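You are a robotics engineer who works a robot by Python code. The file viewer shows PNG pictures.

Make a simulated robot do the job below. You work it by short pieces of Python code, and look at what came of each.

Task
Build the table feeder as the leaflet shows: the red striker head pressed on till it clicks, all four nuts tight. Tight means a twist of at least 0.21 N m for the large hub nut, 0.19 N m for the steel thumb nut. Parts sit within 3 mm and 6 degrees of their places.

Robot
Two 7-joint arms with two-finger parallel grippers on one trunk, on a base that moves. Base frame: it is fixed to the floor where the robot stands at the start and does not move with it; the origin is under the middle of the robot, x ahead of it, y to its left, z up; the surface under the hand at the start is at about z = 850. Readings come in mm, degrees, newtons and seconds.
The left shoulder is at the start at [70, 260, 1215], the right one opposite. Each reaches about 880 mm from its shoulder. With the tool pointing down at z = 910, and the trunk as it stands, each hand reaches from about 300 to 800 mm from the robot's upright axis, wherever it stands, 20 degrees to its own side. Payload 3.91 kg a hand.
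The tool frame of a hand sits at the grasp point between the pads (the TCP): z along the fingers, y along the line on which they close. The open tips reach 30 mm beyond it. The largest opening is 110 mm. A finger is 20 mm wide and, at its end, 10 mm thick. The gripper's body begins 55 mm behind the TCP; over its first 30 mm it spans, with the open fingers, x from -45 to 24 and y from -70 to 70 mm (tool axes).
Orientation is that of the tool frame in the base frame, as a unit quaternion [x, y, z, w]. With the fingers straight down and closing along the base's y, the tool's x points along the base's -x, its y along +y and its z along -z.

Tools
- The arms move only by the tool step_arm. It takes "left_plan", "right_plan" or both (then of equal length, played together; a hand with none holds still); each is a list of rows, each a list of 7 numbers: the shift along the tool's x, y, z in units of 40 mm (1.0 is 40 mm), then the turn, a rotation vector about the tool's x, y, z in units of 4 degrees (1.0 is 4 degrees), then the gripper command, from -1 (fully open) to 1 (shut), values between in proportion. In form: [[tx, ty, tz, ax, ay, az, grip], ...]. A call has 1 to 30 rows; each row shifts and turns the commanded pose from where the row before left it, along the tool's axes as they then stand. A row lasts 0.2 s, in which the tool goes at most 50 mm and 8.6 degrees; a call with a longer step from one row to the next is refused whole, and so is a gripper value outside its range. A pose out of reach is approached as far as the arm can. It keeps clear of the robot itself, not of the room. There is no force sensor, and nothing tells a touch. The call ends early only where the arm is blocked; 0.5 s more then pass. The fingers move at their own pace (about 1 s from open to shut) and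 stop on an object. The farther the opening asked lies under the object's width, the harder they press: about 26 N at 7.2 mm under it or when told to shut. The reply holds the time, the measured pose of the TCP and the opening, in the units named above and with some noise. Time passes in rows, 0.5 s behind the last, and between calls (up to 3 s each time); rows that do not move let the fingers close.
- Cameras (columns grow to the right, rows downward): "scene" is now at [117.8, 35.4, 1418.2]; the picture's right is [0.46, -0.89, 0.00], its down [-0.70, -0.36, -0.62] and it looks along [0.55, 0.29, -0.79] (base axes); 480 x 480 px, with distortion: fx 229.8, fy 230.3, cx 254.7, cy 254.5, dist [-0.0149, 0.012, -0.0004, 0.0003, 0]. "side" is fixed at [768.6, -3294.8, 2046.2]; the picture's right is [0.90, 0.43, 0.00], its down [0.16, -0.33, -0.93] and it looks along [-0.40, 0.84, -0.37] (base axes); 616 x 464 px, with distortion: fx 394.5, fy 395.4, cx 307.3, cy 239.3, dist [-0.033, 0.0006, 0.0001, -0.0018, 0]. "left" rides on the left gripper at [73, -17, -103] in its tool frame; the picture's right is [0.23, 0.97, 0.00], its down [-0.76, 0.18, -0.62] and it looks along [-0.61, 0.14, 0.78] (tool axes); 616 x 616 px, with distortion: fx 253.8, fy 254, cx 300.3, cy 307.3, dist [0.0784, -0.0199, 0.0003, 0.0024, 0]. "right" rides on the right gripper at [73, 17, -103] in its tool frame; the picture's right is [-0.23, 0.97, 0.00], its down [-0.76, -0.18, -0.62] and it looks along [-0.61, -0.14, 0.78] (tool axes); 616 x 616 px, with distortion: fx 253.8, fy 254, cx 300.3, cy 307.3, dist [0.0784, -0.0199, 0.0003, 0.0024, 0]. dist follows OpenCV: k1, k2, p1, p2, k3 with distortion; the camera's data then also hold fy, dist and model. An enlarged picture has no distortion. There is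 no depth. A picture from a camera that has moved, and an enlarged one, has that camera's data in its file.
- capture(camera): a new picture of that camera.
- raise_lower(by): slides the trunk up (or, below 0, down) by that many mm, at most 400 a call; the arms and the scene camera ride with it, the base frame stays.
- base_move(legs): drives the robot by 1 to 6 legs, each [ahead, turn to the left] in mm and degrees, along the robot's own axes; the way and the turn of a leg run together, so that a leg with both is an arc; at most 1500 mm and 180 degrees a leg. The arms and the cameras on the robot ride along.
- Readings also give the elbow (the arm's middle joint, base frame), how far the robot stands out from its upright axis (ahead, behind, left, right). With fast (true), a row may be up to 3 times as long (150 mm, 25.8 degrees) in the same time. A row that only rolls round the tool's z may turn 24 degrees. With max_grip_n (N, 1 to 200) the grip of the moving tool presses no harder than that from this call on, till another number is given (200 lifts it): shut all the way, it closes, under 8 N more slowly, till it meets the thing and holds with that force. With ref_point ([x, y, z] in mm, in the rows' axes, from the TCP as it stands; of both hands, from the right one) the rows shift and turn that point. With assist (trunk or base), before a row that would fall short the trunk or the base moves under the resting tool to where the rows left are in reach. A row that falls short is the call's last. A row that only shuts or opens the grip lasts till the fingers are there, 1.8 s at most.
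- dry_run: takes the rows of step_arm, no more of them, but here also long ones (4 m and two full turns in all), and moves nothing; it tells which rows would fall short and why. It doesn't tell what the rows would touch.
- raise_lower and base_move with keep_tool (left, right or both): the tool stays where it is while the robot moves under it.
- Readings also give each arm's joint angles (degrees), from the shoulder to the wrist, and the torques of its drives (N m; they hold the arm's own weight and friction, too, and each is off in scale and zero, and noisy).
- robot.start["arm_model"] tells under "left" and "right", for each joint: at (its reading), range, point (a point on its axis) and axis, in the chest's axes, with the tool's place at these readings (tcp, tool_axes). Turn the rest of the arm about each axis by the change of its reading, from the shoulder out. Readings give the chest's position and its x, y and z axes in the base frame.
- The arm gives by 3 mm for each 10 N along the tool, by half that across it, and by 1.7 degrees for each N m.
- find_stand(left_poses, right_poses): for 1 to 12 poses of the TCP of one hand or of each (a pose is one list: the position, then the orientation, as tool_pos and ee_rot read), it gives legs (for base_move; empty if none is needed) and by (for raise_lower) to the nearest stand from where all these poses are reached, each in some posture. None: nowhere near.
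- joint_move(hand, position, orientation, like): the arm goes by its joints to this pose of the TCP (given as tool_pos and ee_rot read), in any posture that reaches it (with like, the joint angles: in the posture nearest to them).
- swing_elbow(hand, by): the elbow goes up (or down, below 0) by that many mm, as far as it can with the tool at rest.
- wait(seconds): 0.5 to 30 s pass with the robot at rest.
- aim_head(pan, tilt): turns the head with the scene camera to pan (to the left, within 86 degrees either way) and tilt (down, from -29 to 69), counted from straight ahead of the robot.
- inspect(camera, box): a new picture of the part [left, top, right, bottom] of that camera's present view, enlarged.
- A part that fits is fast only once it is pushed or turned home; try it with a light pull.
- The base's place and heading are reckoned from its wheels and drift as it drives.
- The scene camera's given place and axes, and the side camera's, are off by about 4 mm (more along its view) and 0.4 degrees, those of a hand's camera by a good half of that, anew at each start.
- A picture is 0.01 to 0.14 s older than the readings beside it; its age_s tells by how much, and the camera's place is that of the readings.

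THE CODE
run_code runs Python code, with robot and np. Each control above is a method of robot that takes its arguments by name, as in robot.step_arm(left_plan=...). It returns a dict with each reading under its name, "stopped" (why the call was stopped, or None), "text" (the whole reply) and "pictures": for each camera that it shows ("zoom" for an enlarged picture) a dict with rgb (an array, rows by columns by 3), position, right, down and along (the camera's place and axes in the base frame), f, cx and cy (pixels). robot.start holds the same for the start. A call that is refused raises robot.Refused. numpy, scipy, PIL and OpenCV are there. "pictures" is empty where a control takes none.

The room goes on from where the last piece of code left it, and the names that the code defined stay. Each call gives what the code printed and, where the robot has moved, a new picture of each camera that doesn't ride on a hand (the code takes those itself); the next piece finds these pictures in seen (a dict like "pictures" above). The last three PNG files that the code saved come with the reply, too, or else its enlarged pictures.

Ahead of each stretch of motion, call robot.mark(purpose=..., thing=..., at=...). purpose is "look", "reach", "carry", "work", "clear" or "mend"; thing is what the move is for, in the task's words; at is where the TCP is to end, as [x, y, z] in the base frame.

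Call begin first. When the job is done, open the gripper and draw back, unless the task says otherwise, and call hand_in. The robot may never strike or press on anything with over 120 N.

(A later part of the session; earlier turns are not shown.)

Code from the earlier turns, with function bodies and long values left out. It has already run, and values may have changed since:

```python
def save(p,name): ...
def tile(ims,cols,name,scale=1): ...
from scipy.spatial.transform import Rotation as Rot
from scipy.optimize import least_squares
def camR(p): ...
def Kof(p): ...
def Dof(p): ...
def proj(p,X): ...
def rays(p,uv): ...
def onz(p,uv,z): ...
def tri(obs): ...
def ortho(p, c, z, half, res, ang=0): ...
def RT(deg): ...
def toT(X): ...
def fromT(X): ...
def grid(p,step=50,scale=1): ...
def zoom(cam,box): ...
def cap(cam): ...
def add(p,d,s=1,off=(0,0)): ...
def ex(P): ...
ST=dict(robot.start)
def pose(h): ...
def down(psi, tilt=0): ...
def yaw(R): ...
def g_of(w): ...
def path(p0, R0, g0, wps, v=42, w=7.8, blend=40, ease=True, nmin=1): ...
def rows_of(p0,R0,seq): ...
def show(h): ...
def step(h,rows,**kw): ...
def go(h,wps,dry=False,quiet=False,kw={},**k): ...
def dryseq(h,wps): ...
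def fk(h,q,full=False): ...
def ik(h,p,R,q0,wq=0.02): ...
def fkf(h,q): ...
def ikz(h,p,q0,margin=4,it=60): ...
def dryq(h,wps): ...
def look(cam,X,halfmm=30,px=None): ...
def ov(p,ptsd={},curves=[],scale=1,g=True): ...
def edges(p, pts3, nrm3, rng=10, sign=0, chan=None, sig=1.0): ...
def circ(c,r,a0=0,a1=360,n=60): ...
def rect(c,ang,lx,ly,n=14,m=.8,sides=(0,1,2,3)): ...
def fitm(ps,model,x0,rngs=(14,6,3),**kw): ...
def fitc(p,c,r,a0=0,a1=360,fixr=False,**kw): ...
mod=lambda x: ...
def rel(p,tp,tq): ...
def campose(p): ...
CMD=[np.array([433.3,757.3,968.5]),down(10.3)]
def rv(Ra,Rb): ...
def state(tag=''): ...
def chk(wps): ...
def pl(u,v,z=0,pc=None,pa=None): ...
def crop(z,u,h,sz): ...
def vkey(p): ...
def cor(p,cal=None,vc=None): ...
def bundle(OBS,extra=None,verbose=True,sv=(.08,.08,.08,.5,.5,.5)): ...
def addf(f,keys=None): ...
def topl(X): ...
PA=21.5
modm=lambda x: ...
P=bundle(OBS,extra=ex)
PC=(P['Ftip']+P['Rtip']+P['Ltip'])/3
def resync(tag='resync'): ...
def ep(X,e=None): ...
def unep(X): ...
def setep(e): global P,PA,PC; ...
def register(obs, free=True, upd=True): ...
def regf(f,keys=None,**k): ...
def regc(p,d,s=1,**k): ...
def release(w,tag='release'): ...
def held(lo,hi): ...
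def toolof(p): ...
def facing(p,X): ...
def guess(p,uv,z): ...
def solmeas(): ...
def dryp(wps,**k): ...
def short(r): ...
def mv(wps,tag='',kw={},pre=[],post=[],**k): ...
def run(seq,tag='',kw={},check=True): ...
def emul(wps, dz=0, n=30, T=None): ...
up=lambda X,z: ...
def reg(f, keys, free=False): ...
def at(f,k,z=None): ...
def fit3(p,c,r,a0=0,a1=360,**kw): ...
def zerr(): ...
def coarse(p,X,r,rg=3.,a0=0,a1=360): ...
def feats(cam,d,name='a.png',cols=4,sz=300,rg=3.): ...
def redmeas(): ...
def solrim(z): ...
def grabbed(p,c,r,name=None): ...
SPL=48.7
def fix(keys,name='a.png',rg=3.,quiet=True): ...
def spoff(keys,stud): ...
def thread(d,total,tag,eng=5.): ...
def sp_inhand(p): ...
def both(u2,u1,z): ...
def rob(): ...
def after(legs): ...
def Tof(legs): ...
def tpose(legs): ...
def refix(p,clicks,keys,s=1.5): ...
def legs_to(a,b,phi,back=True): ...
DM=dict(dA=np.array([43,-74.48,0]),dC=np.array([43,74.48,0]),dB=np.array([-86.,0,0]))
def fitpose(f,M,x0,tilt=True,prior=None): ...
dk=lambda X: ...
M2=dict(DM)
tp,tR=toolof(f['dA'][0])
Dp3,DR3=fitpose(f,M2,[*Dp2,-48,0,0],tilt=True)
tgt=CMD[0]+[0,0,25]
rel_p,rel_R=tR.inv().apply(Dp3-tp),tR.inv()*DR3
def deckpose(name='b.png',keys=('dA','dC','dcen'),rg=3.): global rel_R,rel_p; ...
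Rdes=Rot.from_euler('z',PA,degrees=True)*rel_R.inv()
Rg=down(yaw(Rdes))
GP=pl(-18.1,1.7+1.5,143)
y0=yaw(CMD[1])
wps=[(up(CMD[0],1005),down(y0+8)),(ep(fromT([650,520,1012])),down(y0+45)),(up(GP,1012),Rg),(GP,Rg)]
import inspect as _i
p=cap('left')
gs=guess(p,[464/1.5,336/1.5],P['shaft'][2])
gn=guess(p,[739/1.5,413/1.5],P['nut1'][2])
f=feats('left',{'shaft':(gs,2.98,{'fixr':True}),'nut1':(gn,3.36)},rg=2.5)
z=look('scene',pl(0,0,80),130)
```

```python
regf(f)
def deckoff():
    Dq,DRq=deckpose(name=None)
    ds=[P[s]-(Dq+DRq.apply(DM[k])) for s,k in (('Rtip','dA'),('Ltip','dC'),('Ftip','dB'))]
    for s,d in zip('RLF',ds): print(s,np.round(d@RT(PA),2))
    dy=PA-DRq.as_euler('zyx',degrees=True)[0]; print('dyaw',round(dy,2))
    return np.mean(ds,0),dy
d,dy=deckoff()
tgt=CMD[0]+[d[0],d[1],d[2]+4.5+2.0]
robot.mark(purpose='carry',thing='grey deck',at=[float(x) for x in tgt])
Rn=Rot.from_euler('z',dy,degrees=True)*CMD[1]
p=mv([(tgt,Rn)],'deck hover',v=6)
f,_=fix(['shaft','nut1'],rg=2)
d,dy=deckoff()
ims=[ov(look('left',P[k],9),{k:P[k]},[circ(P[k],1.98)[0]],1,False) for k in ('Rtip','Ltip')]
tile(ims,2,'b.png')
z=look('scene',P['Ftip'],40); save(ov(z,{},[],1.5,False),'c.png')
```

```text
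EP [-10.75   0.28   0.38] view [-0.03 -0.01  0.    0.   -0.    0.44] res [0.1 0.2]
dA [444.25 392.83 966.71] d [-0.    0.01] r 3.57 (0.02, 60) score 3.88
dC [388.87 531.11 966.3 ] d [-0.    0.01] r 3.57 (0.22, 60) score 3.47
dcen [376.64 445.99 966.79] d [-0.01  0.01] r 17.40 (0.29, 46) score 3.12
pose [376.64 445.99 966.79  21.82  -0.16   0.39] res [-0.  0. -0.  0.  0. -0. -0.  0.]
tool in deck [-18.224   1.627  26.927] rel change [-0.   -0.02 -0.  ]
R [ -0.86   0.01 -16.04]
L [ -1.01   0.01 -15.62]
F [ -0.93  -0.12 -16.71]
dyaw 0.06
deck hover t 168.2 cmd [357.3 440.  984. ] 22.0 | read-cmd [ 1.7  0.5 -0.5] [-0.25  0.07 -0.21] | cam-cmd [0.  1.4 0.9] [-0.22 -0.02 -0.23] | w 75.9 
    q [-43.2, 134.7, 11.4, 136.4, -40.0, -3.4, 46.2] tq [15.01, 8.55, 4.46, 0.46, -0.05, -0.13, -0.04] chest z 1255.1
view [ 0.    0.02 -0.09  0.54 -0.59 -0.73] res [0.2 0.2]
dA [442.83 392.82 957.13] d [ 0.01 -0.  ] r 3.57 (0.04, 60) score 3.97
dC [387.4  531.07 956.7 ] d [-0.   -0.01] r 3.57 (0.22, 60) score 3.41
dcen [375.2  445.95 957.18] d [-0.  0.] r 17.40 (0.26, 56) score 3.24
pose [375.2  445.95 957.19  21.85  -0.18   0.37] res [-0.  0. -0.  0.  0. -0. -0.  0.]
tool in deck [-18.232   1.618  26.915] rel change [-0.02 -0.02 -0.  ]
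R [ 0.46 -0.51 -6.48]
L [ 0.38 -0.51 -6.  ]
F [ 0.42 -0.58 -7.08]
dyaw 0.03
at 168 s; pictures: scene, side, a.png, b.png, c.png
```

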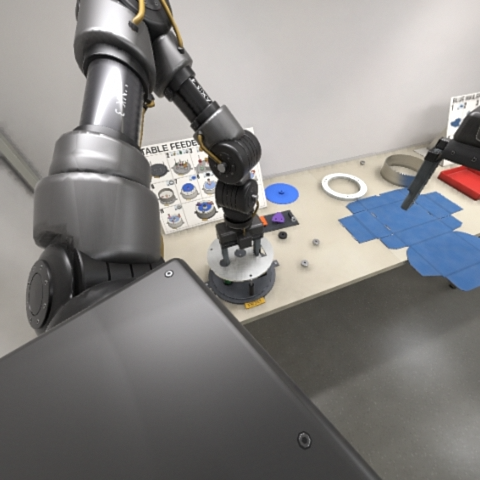

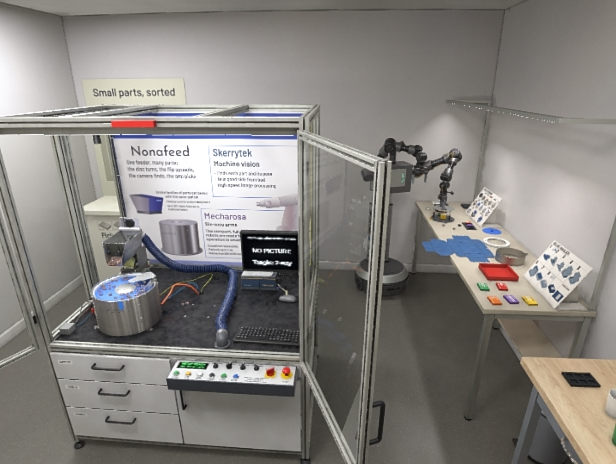

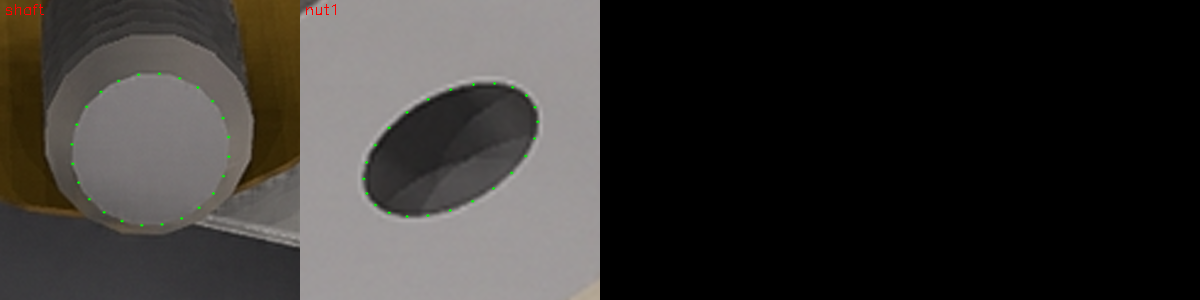

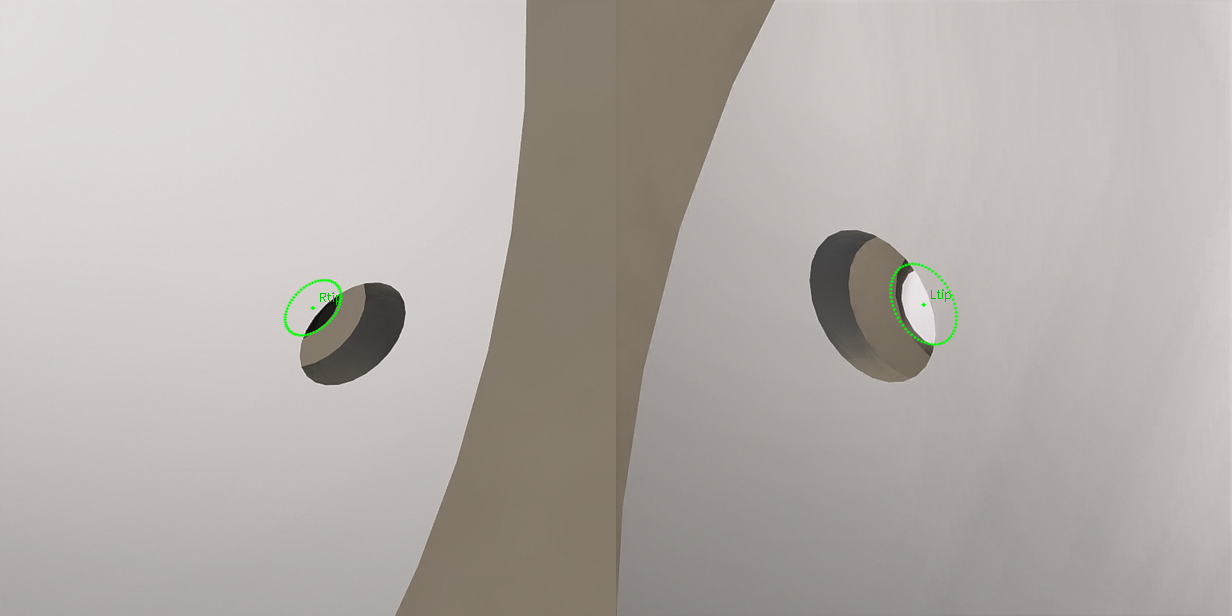

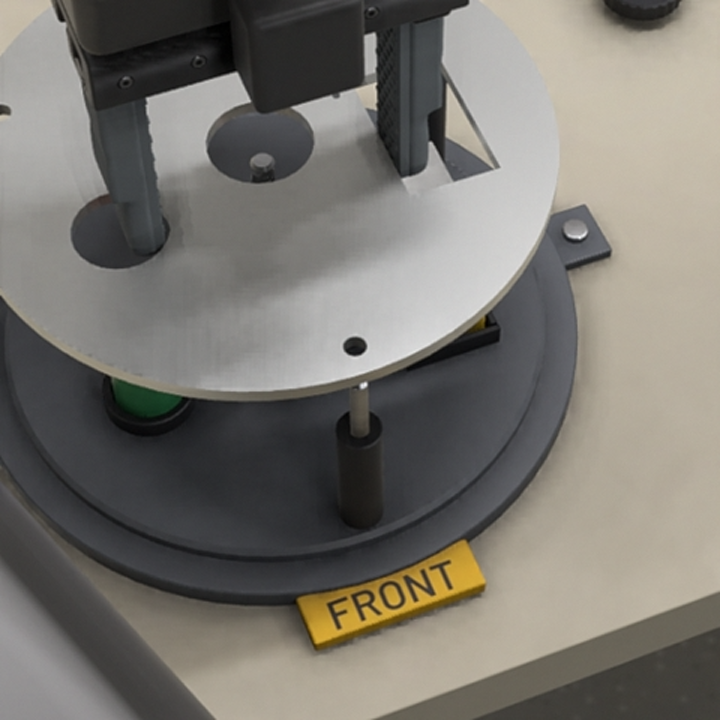

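```python
dd=RT(PA)@np.array([0.35,-0.6,0])
t0=CMD[0]+dd
robot.mark(purpose='carry',thing='grey deck',at=[float(x) for x in t0-[0,0,37]])
p=mv([(t0-[0,0,1],),(t0-[0,0,9],)],'deck start',v=3.5)
print('zerr',zerr())
ims=[ov(look('left',P[k],12),{},[],1,False) for k in ('Rtip','Ltip')]
tile(ims,2,'b.png')
z=look('scene',P['Ftip'],40); save(ov(z,{},[],1.5,False),'c.png')
Dq,DRq=deckpose(name=None,keys=('dA','dC','dcen'),rg=1)
```

```text
deck start t 169.4 cmd [357.8 439.5 975. ] 22.0 | read-cmd [ 1.   1.  -1.2] [-0.25  0.07 -0.21] | cam-cmd [-1.3  1.8  1.1] [-0.24 -0.03 -0.21] | w 75.9 
    q [-45.3, 134.6, 11.7, 135.8, -39.4, -4.8, 45.8] tq [14.77, 7.36, 4.09, 0.03, -0.1, -0.05, -0.07] chest z 1255.1
zerr -0.06721728471916322
dA [441.63 393.53 949.14] d [0.   0.02] r 3.57 (0.02, 44) score 2.97
dC [385.91 531.65 948.58] d [ 0.   -0.01] r 3.57 (0.24, 56) score 3.47
dcen [373.89 446.51 949.13] d [0.   0.01] r 17.40 (0.27, 56) score 3.15
pose [373.89 446.5  949.12  21.97  -0.22   0.37] res [-0.  0. -0.  0.  0. -0. -0.  0.]
tool in deck [-18.241   1.612  26.92 ] rel change [-0.01 -0.01 -0.  ]
at 169 s; pictures: scene, side, b.png, c.png
```

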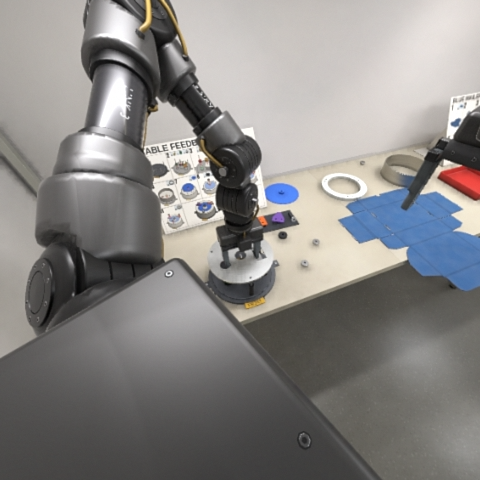

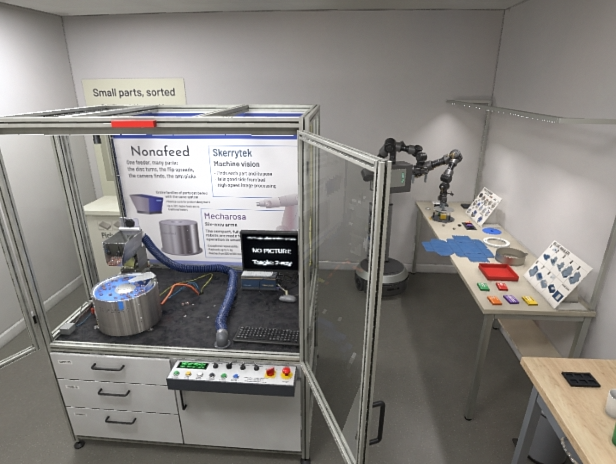

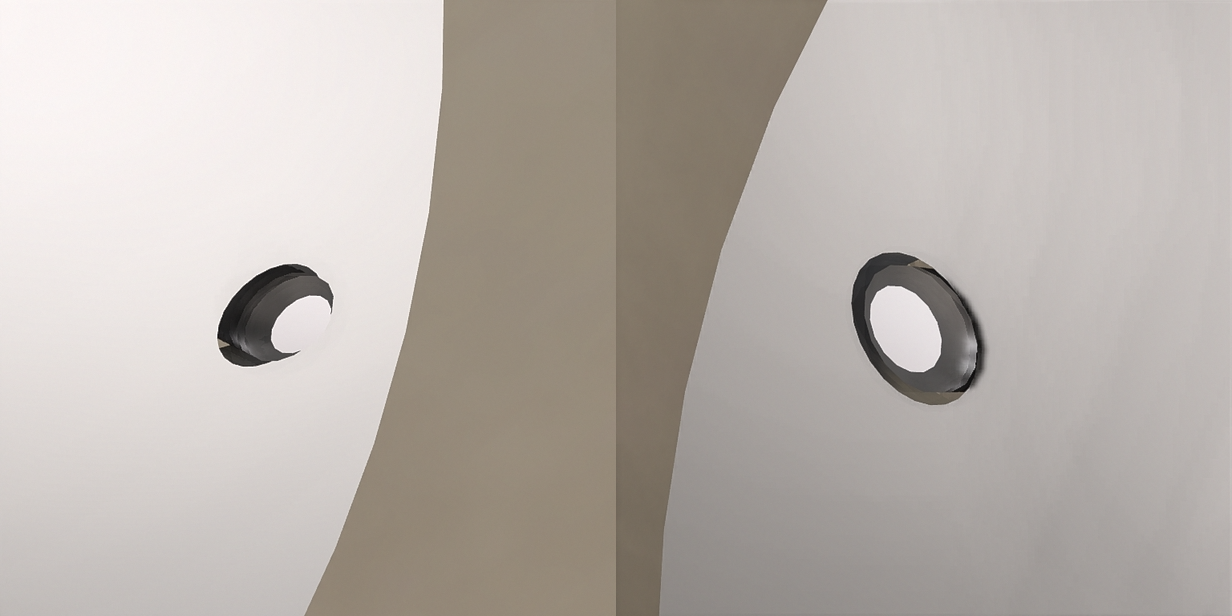

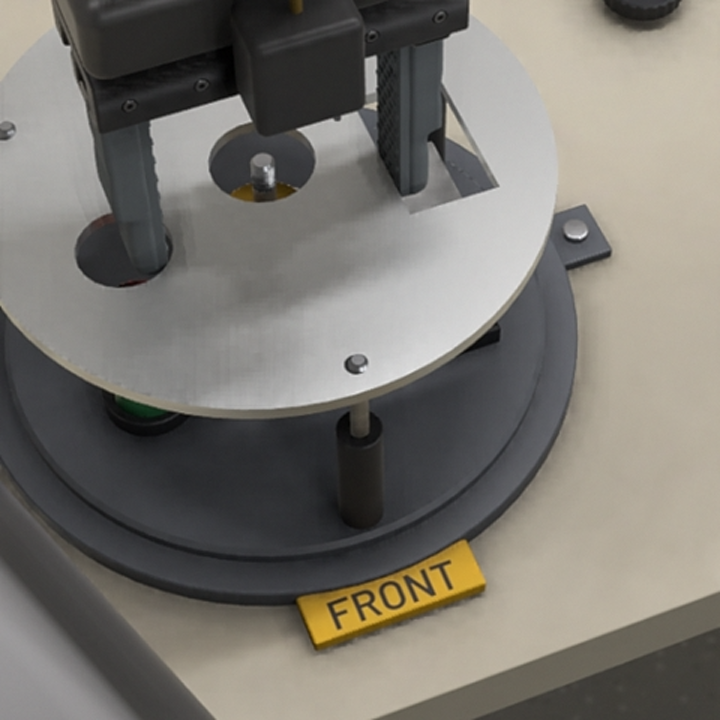

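```python
tgt=CMD[0]-[0,0,28.3]
robot.mark(purpose='carry',thing='grey deck',at=[float(x) for x in tgt])
p=mv([(tgt,)],'deck down',v=8)
print('zerr',zerr())
f,(tp,tR)=fix(['shaft','Rtip','Ltip'],rg=2.5)
print('tool',topl(tp),'deck top',topl(tp+tR.apply(rel_p)))
save(p['rgb'],'b.png')
z=look('scene',pl(0,0,60),120); save(ov(z,{},[],1.5,False),'c.png')
```

```text
deck down t 170.8 cmd [357.8 439.5 946.7] 22.0 | read-cmd [1.1 2.  1.3] [-0.56 -0.11 -0.1 ] | cam-cmd [-0.4  1.4  1.7] [-0.49 -0.14 -0.4 ] | w 75.9 
    q [-51.1, 134.2, 12.5, 134.1, -37.5, -8.8, 44.6] tq [14.29, 6.24, 3.35, 1.18, -0.22, 0.23, -0.19] chest z 1254.7
zerr 1.4650278915230501
shaft [375.59 446.45 947.5 ] d [-0.63  0.51] r 2.98 (0.21, 47) score 1.49
Rtip [443.2  392.79 950.67] d [-0.25  0.26] r 1.98 (0.21, 60) score 3.52
Ltip [387.75 531.34 950.67] d [-0.18  0.58] r 1.98 (0.24, 60) score 3.35

view [ 0.    0.    0.07  0.24 -0.54 -0.17] res [0.1 0.1]
tool [-18.753   1.876  97.579] deck top [-0.682  0.024 70.559]
at 171 s; pictures: scene, side, a.png, b.png, c.png
```

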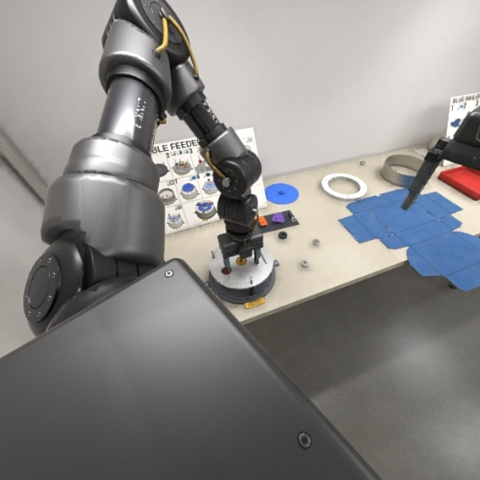

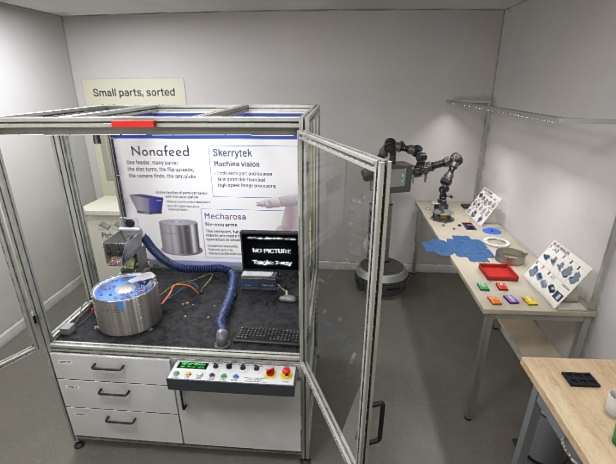

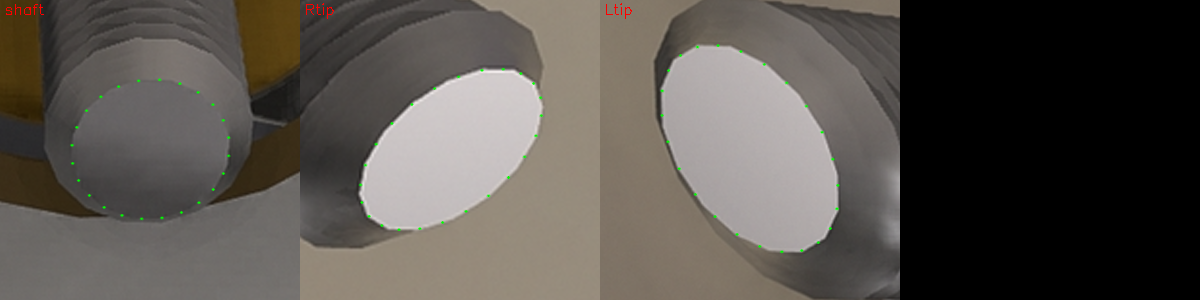

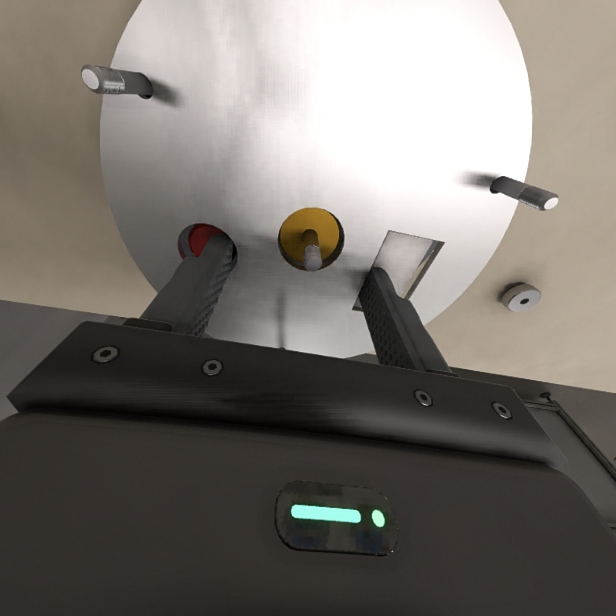

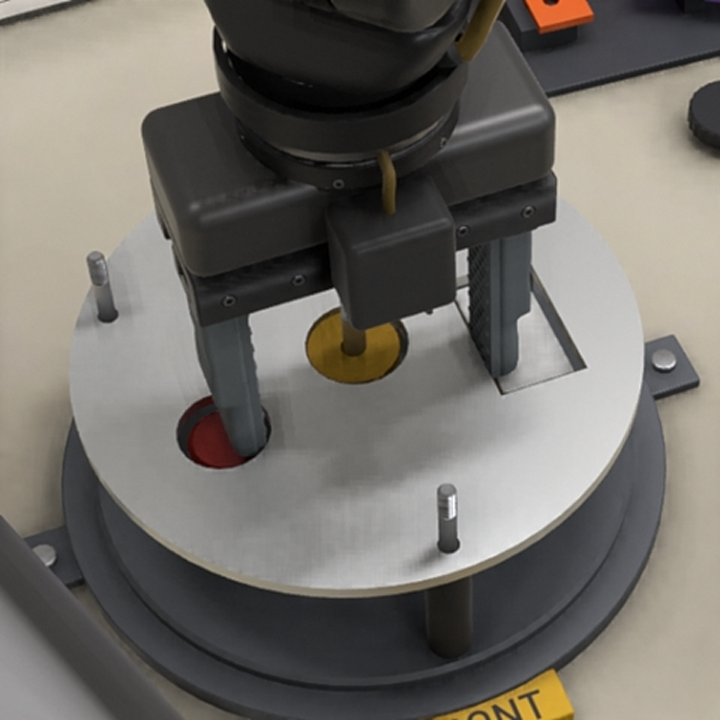

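```python
tgt=CMD[0]-[0,0,1.6]
robot.mark(purpose='carry',thing='grey deck',at=[float(x) for x in tgt])
p=mv([(tgt,)],'deck down',v=8)
robot.mark(purpose='clear',thing='grey deck',at=[float(x) for x in tgt])
release(88)
f,(tp,tR)=fix(['shaft','Rtip','Ltip'],rg=2.5,name=None)
p=cap('left')
z=look('left',pl(0,0,66),30); c,r,e=fitc(z,pl(0,0,66),17.4,rngs=(20,10,4)); print(topl(c),r,e)
x,e=fitm(p,lambda x:circ([x[0],x[1],x[2]],95.9,PA+50,PA+130,40),pl(0,0,66),rngs=(5,3,2)); print(topl(x),e)
save(p['rgb'],'b.png')
z=look('scene',pl(0,0,60),120); save(ov(z,{},[],1.5,False),'c.png')
```

```text
deck down t 171.3 cmd [357.8 439.5 945.1] 22.0 | read-cmd [1.  2.1 2.6] [-0.65 -0.24 -0.21] | cam-cmd [-0.6  1.1  2.7] [-0.74 -0.47 -0.16] | w 75.9 
    q [-51.1, 134.0, 12.5, 134.1, -37.4, -9.1, 44.5] tq [13.35, 6.32, 3.37, 0.89, 0.05, 0.01, -0.08] chest z 1254.7
release t 171.8 cmd [357.8 439.5 945.1] 22.0 | read-cmd [-1.   3.7  2.9] [-0.79 -0.15 -0.1 ] | cam-cmd [-1.3  3.5  3.3] [-0.78 -0.22 -0.11] | w 87.2 
    q [-50.9, 133.7, 12.3, 134.2, -37.4, -9.0, 44.3] tq [12.63, 6.91, 3.7, 0.45, 0.87, -0.27, -0.11] chest z 1254.8
view [ 0.08 -0.03 -0.13  0.05 -0.1   0.28] res [3.1 0.9 0.7]
[-1.168 -0.33  66.   ] 17.554769141217086 (0.35, 55)
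[-0.665  0.278 67.285] (0.01, 33)
at 172 s; pictures: scene, side, b.png, c.png
```

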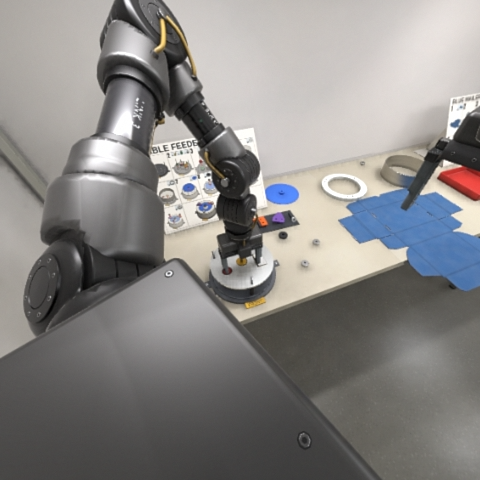

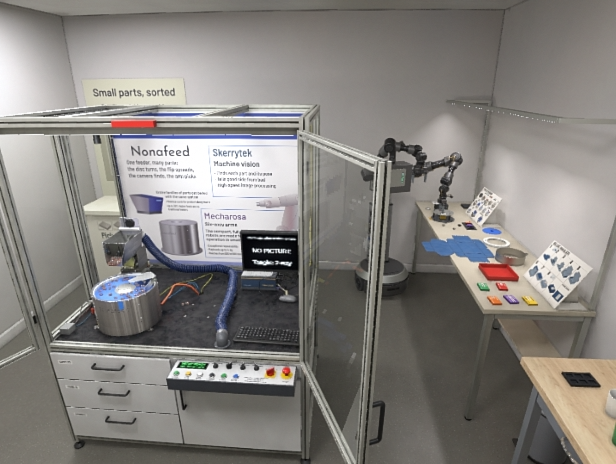

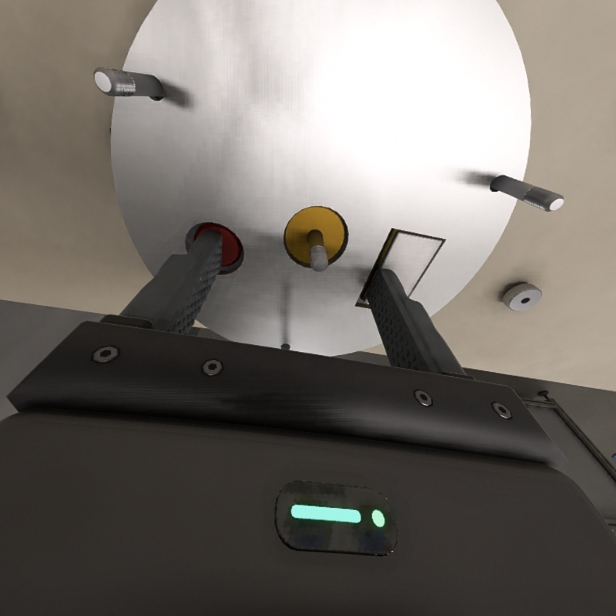

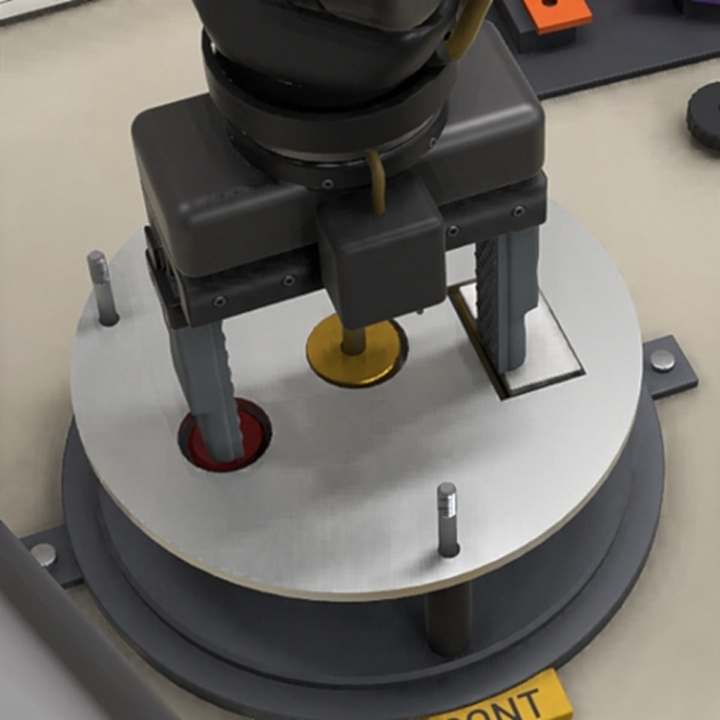

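```python
from scipy.optimize import fsolve
def legs_arc(a,b,first=150):
    t=ep(fromT([a,b,0]))[:2]
    s=least_squares(lambda x:after([[first,x[0]],[x[1],0]])[0][:2]-t,[-18,400]); return [[first,float(s.x[0])],[float(s.x[1]),0]]
for a_,b_ in ((40,-110),(40,-150),(60,-130)):
    L=legs_arc(a_,b_); print(L,tpose(L))
    TT=lambda a,b,z:ep(fromT([a,b,z]))
    g=TT(783.5-69,-650+69,926); Rg=down(PA+45)
    for dz in (0,-40,-80):
        T=Tof(L)
        print(dz,emul([(up(g,1020),Rg),(g,Rg)],dz,T=T),end=' | ')
        L2=L+[[0,42]]; T=Tof(L2)
        print(emul([(pl(-49,85,190),down(PA+30)),(pl(-49,85,97),down(PA+30))],dz,T=T),'| disc',emul([(TT(876,-40,990),down(PA+20)),(TT(876,-40,884),down(PA+20))],dz,T=T),'| cone',emul([(TT(450,577,990),down(PA+60)),(TT(450,577,884),down(PA+60))],dz,T=T))
print({k:v for k,v in ST.items() if k not in('text','pictures')})
z=zoom('side',[360,120,580,330]); save(z['rgb'],'a.png')
```

```text
[[150, -20.92974304448707], [427.4297580384942, 0]] (array([  40., -110.]), np.float64(-90.1), 'shoulder', array([ 300., -181.]))
0 ok | [0](row 8: joint 4 at its end (1 is at the shoulder); short by 20.0 mm and 0.0 degr | disc [1](row 26: joint 1 at its end (1 is at the shoulder); short by 4.0 mm and 0.0 degr | cone ok
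-40 ok | [0](row 6: joint 2, 4 at its end (1 is at the shoulder); short by 23.0 mm and 0.0 d | disc [1](row 27: joint 1 at its end (1 is at the shoulder); short by 7.0 mm and 0.0 degr | cone [0](row 5: joint 2, 4 at its end (1 is at the shoulder); short by 18.0 mm and 1.0 d
-80 ok | [0](row 7: joint 2, 4 at its end (1 is at the shoulder); short by 25.0 mm and 0.0 d | disc ok | cone [0](row 5: joint 2, 4 at its end (1 is at the shoulder); short by 21.0 mm and 1.0 d
[[150, -20.91409682038295], [467.4319811418344, 0]] (array([  40., -150.]), np.float64(-90.1), 'shoulder', array([ 300., -221.]))
0 ok | [0](row 9: joint 4 at its end (1 is at the shoulder); short by 22.0 mm and 0.0 degr | disc [1](row 27: joint 1 at its end (1 is at the shoulder); short by 20.0 mm and 0.0 deg | cone ok
-40 ok | [0](row 6: joint 2, 4 at its end (1 is at the shoulder); short by 24.0 mm and 0.0 d | disc ok | cone [0](row 5: joint 2, 4 at its end (1 is at the shoulder); short by 11.0 mm and 1.0 d
-80 ok | [0](row 6: joint 2, 4 at its end (1 is at the shoulder); short by 6.0 mm and 0.0 de | disc ok | cone [0](row 5: joint 2, 4 at its end (1 is at the shoulder); short by 23.0 mm and 1.0 d
[[150, -18.72654879552289], [448.07241908140355, 0]] (array([  60., -130.]), np.float64(-87.9), 'shoulder', array([ 322., -191.]))
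0 ok | [0](row 8: joint 4 at its end (1 is at the shoulder); short by 22.0 mm and 0.0 degr | disc [1](row 27: joint 1 at its end (1 is at the shoulder); short by 4.0 mm and 0.0 degr | cone ok
-40 ok | [0](row 6: joint 2, 4 at its end (1 is at the shoulder); short by 23.0 mm and 0.0 d | disc ok | cone [0](row 5: joint 2, 4 at its end (1 is at the shoulder); short by 11.0 mm and 1.0 d
-80 ok | [0](row 7: joint 2, 4 at its end (1 is at the shoulder); short by 25.0 mm and 0.0 d | disc ok | cone [0](row 5: joint 2, 4 at its end (1 is at the shoulder); short by 20.0 mm and 1.0 d
{'stopped': None, 'time_s': 171.8, 'left_tool_pos': [356.8, 443.2, 948.0], 'left_ee_rot': [0.982, 0.19, 0.0, 0.007], 'left_width': 87.2, 'left_joint angles': [-50.9, 133.7, 12.3, 134.2, -37.4, -9.0, 44.3], 'left_joint torques': [12.63, 6.91, 3.7, 0.45, 0.87, -0.27, -0.11], 'left_elbow': [422.7, 577.0, 1399.9], 'right_tool_pos': [175.0, 137.0, 1276.0], 'right_ee_rot': [0.401, 0.916, 0.0, -0.001], 'right_width': 109.8, 'right_joint angles': [145.3, -10.4, -117.4, 83.1, -56.2, 58.3, -172.1], 'right_joint torques': [17.41, 11.66, 4.09, -5.87, -0.07, -0.06, 0.03], 'right_elbow': [-92.7, 107.6, 1550.0], 'trunk travel left (down, up)': [-764.0, 176.0], 'robot x, y, heading': [-167.6, 433.8, -47.3], 'stands out': [498.0, 284.0, 611.0, 326.0], 'chest position': [-172.0, 436.4, 1254.8], 'chest axes': [[0.6774, -0.7357, 0.0022], [0.7357, 0.6774, 0.0], [-0.0015, 0.0016, 1.0]], 'head pan, tilt': [48.0, 50.0], 'arm_model': {'left': {'at': [-14.79, 129.75, 10.8, 109.33, -68.28, 33.13, 125.03], 'range': [[-66.0, 170.0], [-23.0, 147.0], [-147.0, 147.0], [2.0, 144.0], [-84.0, 84.0], [-115.0, 115.0], [-172.0, 172.0]], 'point': [[69.8, 187.5, 0.1], [69.8, 259.8, 0.2], [88.4, 347.1, 70.4], [162.2, 547.0, 230.7], [380.6, 482.9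, 175.8], [404.9, 517.6, 110.9], [404.9, 517.7, 55.9]], 'axis': [[0.0, -1.0, -0.0003], [0.9669, 0.0001, -0.2552], [-0.1632, -0.7686, -0.6185], [-0.0115, 0.6284, -0.7778], [-0.4806, -0.6856, -0.5468], [-0.8189, 0.574, 0.0001], [-0.0001, -0.0002, 1.0]], 'slides': [False, False, False, False, False, False, False], 'tcp': [404.9, 517.7, -79.1], 'tool_axes': [[-1.0, 0.0, -0.0001], [0.0, 1.0, 0.0002], [0.0001, 0.0002, -1.0]]}, 'right': {'at': [145.21, -10.23, -117.13, 83.17, -56.58, 58.09, -172.16], 'range': [[-66.0, 170.0], [-23.0, 147.0], [-147.0, 147.0], [2.0, 144.0], [-84.0, 84.0], [-115.0, 115.0], [-172.0, 172.0]], 'point': [[69.8, -188.1, 0.0], [69.8, -260.5, 0.0], [133.6, -240.3, 91.8], [291.1, -166.2, 293.8], [388.3, 42.7, 252.7], [453.5, 51.7, 211.7], [453.6, 51.8, 156.7]], 'axis': [[0.0, -1.0, -0.0003], [0.8213, 0.0002, -0.5704], [0.5614, 0.1773, 0.8084], [-0.7772, 0.4487, 0.4413], [0.5236, 0.0719, 0.849], [-0.1366, 0.9906, 0.0004], [0.0001, 0.0004, -1.0]], 'slides': [False, False, False, False, False, False, False], 'tcp': [453.6, 51.8, 21.7], 'tool_axes': [[-1.0, -0.0002, -0.0001], [-0.0002, 1.0, 0.0004], [0.0001, 0.0004, -1.0]]}}, "left joints allow a turn about the tool's z of": [210.0, -120.0], 'left hand out of reach, approached as far as the arm can': 'row 5 (row 5: joint 2, 5 at its end (1 is at the shoulder); short by 23.0 mm and 0.0 degrees)'}
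at 172 s; pictures: scene, side, a.png
```

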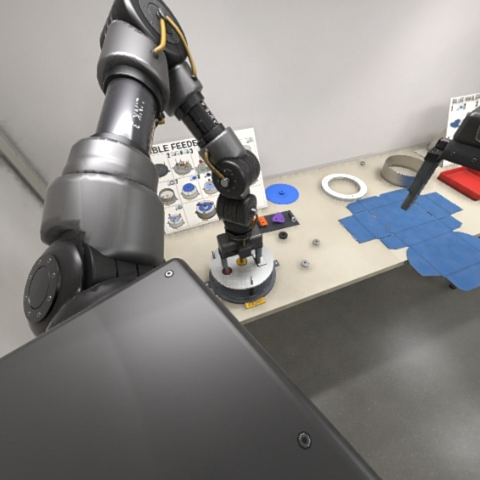

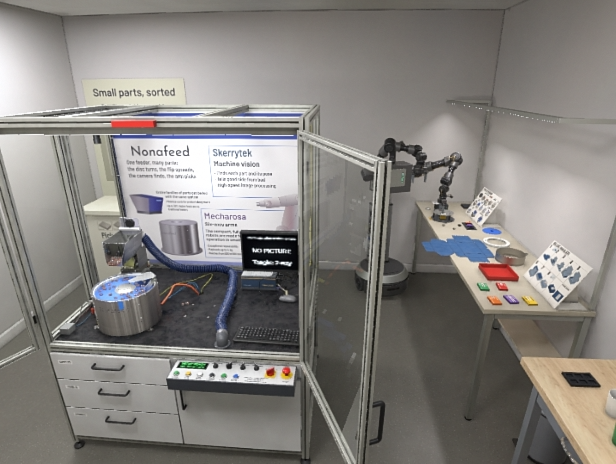

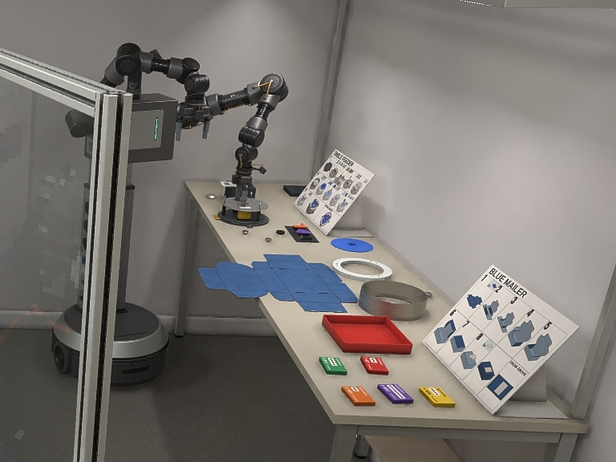

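```python
TT=lambda a,b,z:ep(fromT([a,b,z]))
tgt=CMD[0]+RT(PA)@np.array([25,-20,70.])
robot.mark(purpose='clear',thing='grey deck',at=[float(x) for x in tgt])
p=mv([(CMD[0]+[0,0,40],),(tgt,down(PA+12),g_of(60))],'lift',v=30,blend=20)
f,(tp,tR)=fix(['shaft','Rtip','Ltip','Ftip'],rg=2.5,name=None)
z=look('left',pl(0,0,66),30); 
x,e=fitm(cap('left'),lambda x:circ([x[0],x[1],x[2]],95.9,PA-130,PA+130,80),pl(0,0,66),rngs=(5,3,2)); print('deck',topl(x),e)
save(p['rgb'],'b.png')
L=legs_arc(50,-120); print(L,tpose(L))
z=look('scene',TT(783.5,-650,880),150); save(z['rgb'],'c.png')
z=zoom('scene',[150,160,230,240]); save(z['rgb'],'a.png')
```

```text
lift t 173.3 cmd [ 388.5  430.3 1015.1] 33.9 | read-cmd [-1.7  2.8 -2.5] [-0.4   0.12 -0.06] | cam-cmd [-0.8  1.7 -1.9] [-0.12  0.04  0.06] | w 59.6 
    q [-38.1, 133.8, 12.2, 131.2, -43.3, 5.2, 54.7] tq [13.36, 9.63, 4.91, -1.09, 0.0, -0.05, -0.09] chest z 1253.3
view [ 0.01 -0.01 -0.14 -0.1  -0.02  0.63] res [2.3 0.7 0.4 0.5]
deck [-0.471  0.242 67.345] (0.02, 64)
[[150, -19.811984007711796], [437.53243629121937, 0]] (array([  50., -120.]), np.float64(-89.0), 'shoulder', array([ 311., -186.]))
at 173 s; pictures: scene, side, b.png, c.png, a.png
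```

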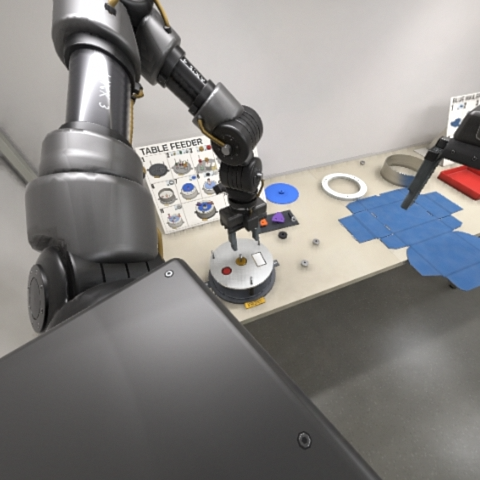

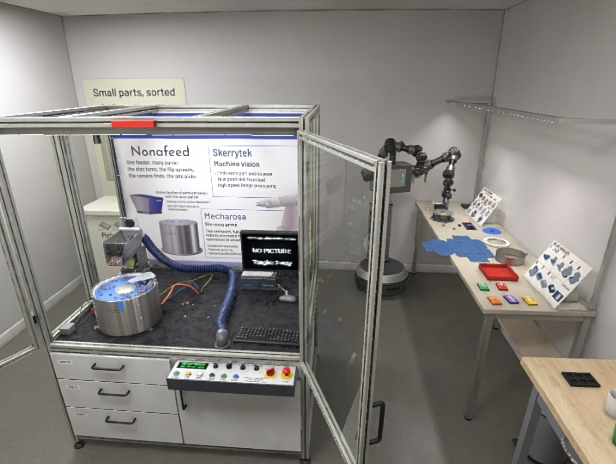

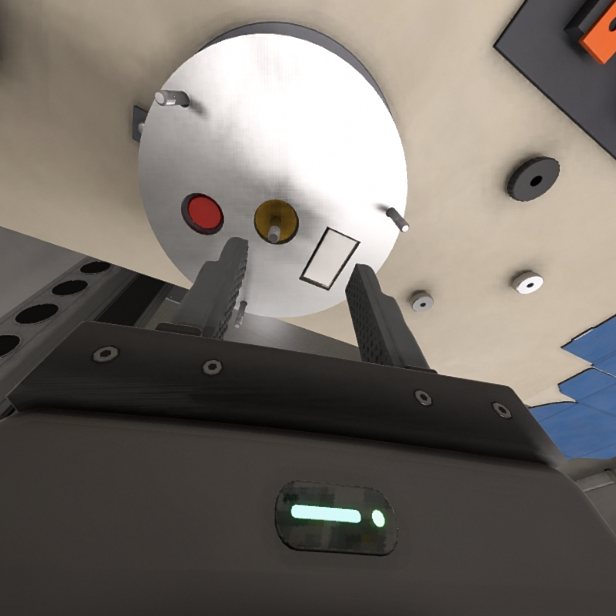

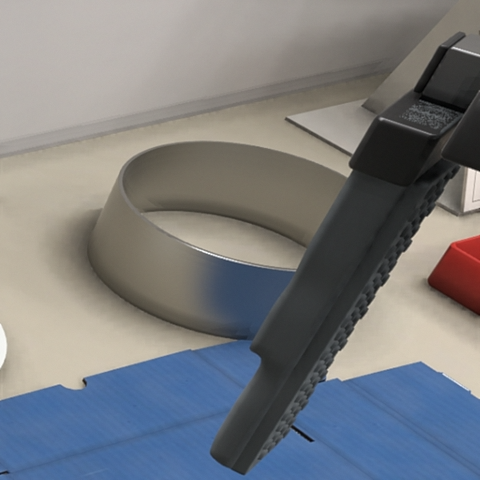

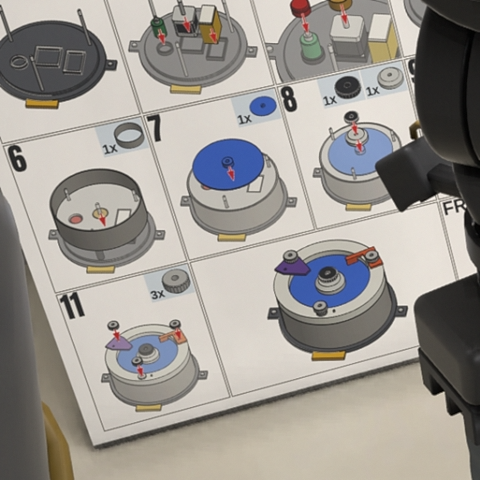

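```python
print('SPL',SPL, 'gold',topl(P['gold']),'shaft',topl(P['shaft']))
f,(tp,tR)=fix(['Rtip','Ltip','Ftip','nut1','hub','nut2'],rg=2.5,name=None)
z=look('left',pl(0,0,70),25)
sh=P['shaft']
c,r,e=fitc(z,up(sh,PC[2]+66),15,rngs=(20,10,4),chan=None) if False else (None,None,None)
save(ov(z,{'s':sh},[circ(up(sh,PC[2]+66),15,n=30)[0],circ(pl(-.47,.24,67.3),17.4,n=30)[0]],1.5,False),'a.png')
z2=look('scene',pl(0,0,66),40); save(ov(z2,{},[],2,False),'b.png')
z3=look('left',pl(-12,-52,66),35); save(ov(z3,{},[],1.5,False),'c.png')
```

```text
SPL 48.7 gold [-89.877 189.377  13.555] shaft [ 0.526  0.138 96.833]
view [-0.07 -0.03 -0.16 -0.2   0.11  0.68] res [0.3 0.3 0.4 0.6 0.9 0.4]
at 173 s; pictures: a.png, b.png, c.png
```

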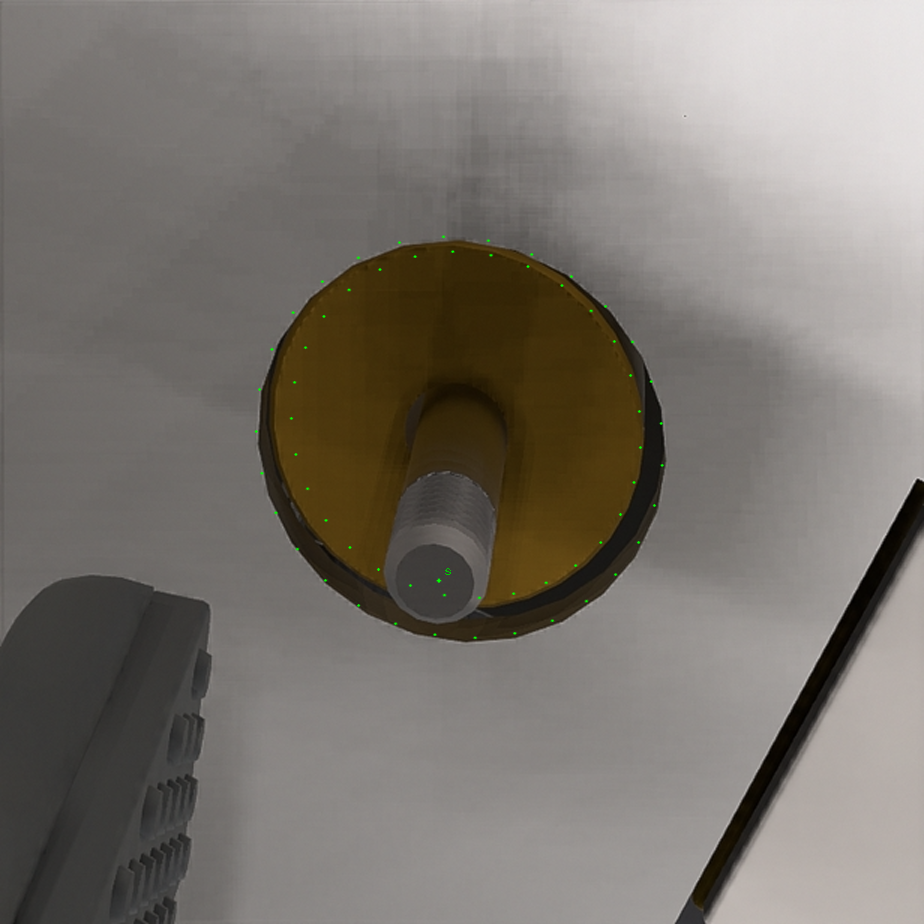

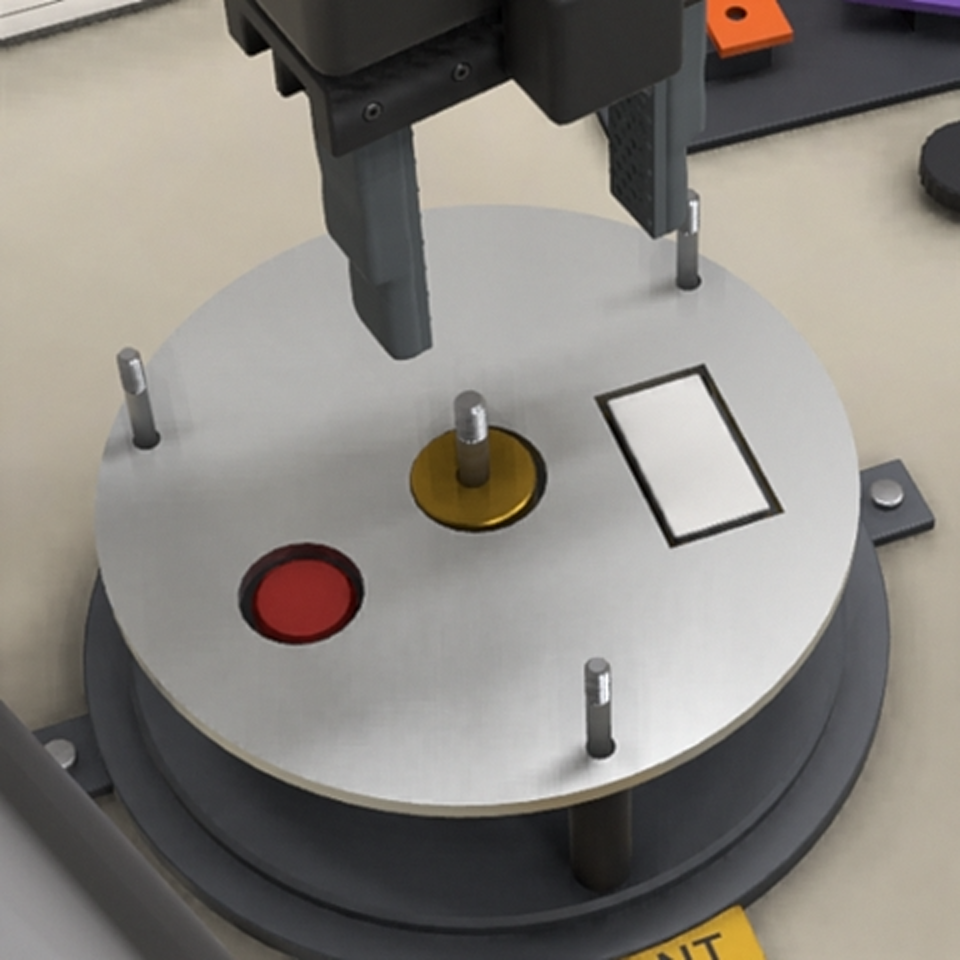

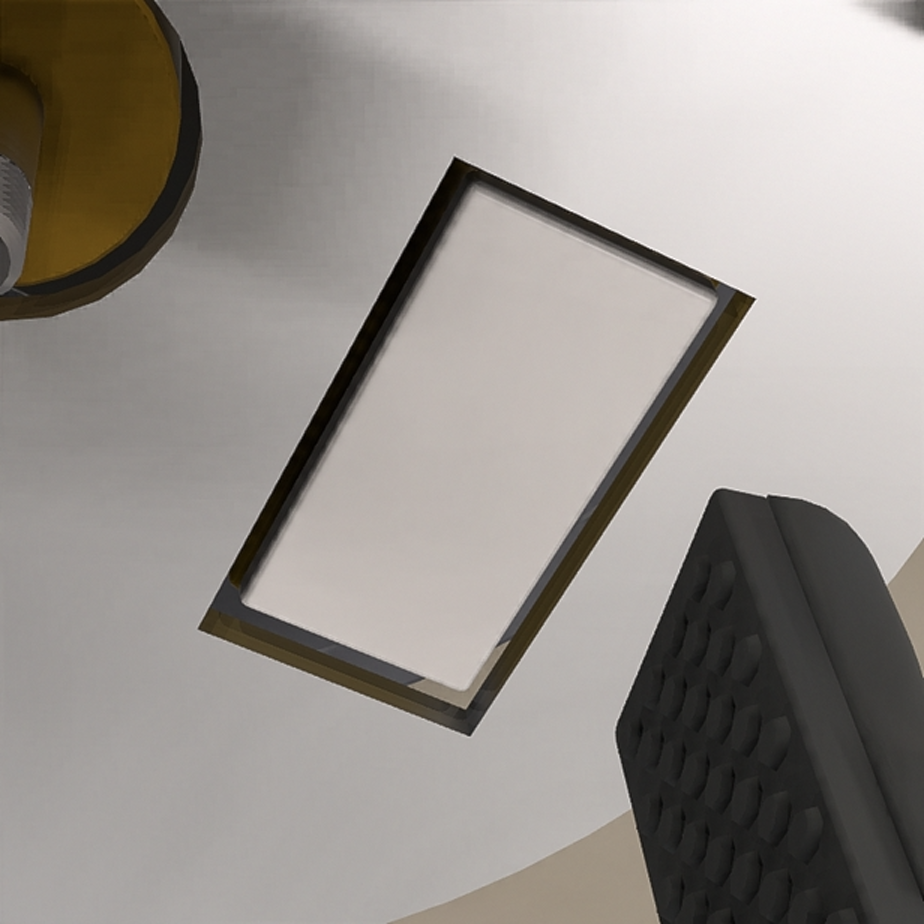

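```python
g=TT(783.5-69,-650+69,926)
robot.mark(purpose='reach',thing='steel shell',at=[float(x) for x in g])
ST.update(robot.base_move(legs=L)); p=resync('at shell stand')
print(toT(unep(CMD[0])))
s=cap('scene'); save(ov(s,{'shell':TT(783.5,-650,880),'ring':TT(812,-333,860),'disc':P['disc'],'nut3':TT(951,-543,863)},[],2),'a.png'); save(ov(p,{},[],1.5),'b.png')
```

```text
robot [86.8, -88.0, -65.8] T [  48. -114.] stop None
at shell stand t 177.2 cmd [ 609.7 -270.1 1012.6] 15.1 | read-cmd [0.4 0.  0.4] [-0.01 -0.05 -0.03] | cam-cmd [-0.4 -0.   1.4] [0.01 0.05 0.03] | w 59.6 
    q [-38.2, 133.9, 12.3, 131.2, -43.2, 5.2, 54.7] tq [14.13, 8.64, 4.42, -0.64, 0.03, -0.15, -0.06] chest z 1254.7
[ 472.344 -479.517 1012.558]
at 177 s; pictures: scene, side, a.png, b.png
```

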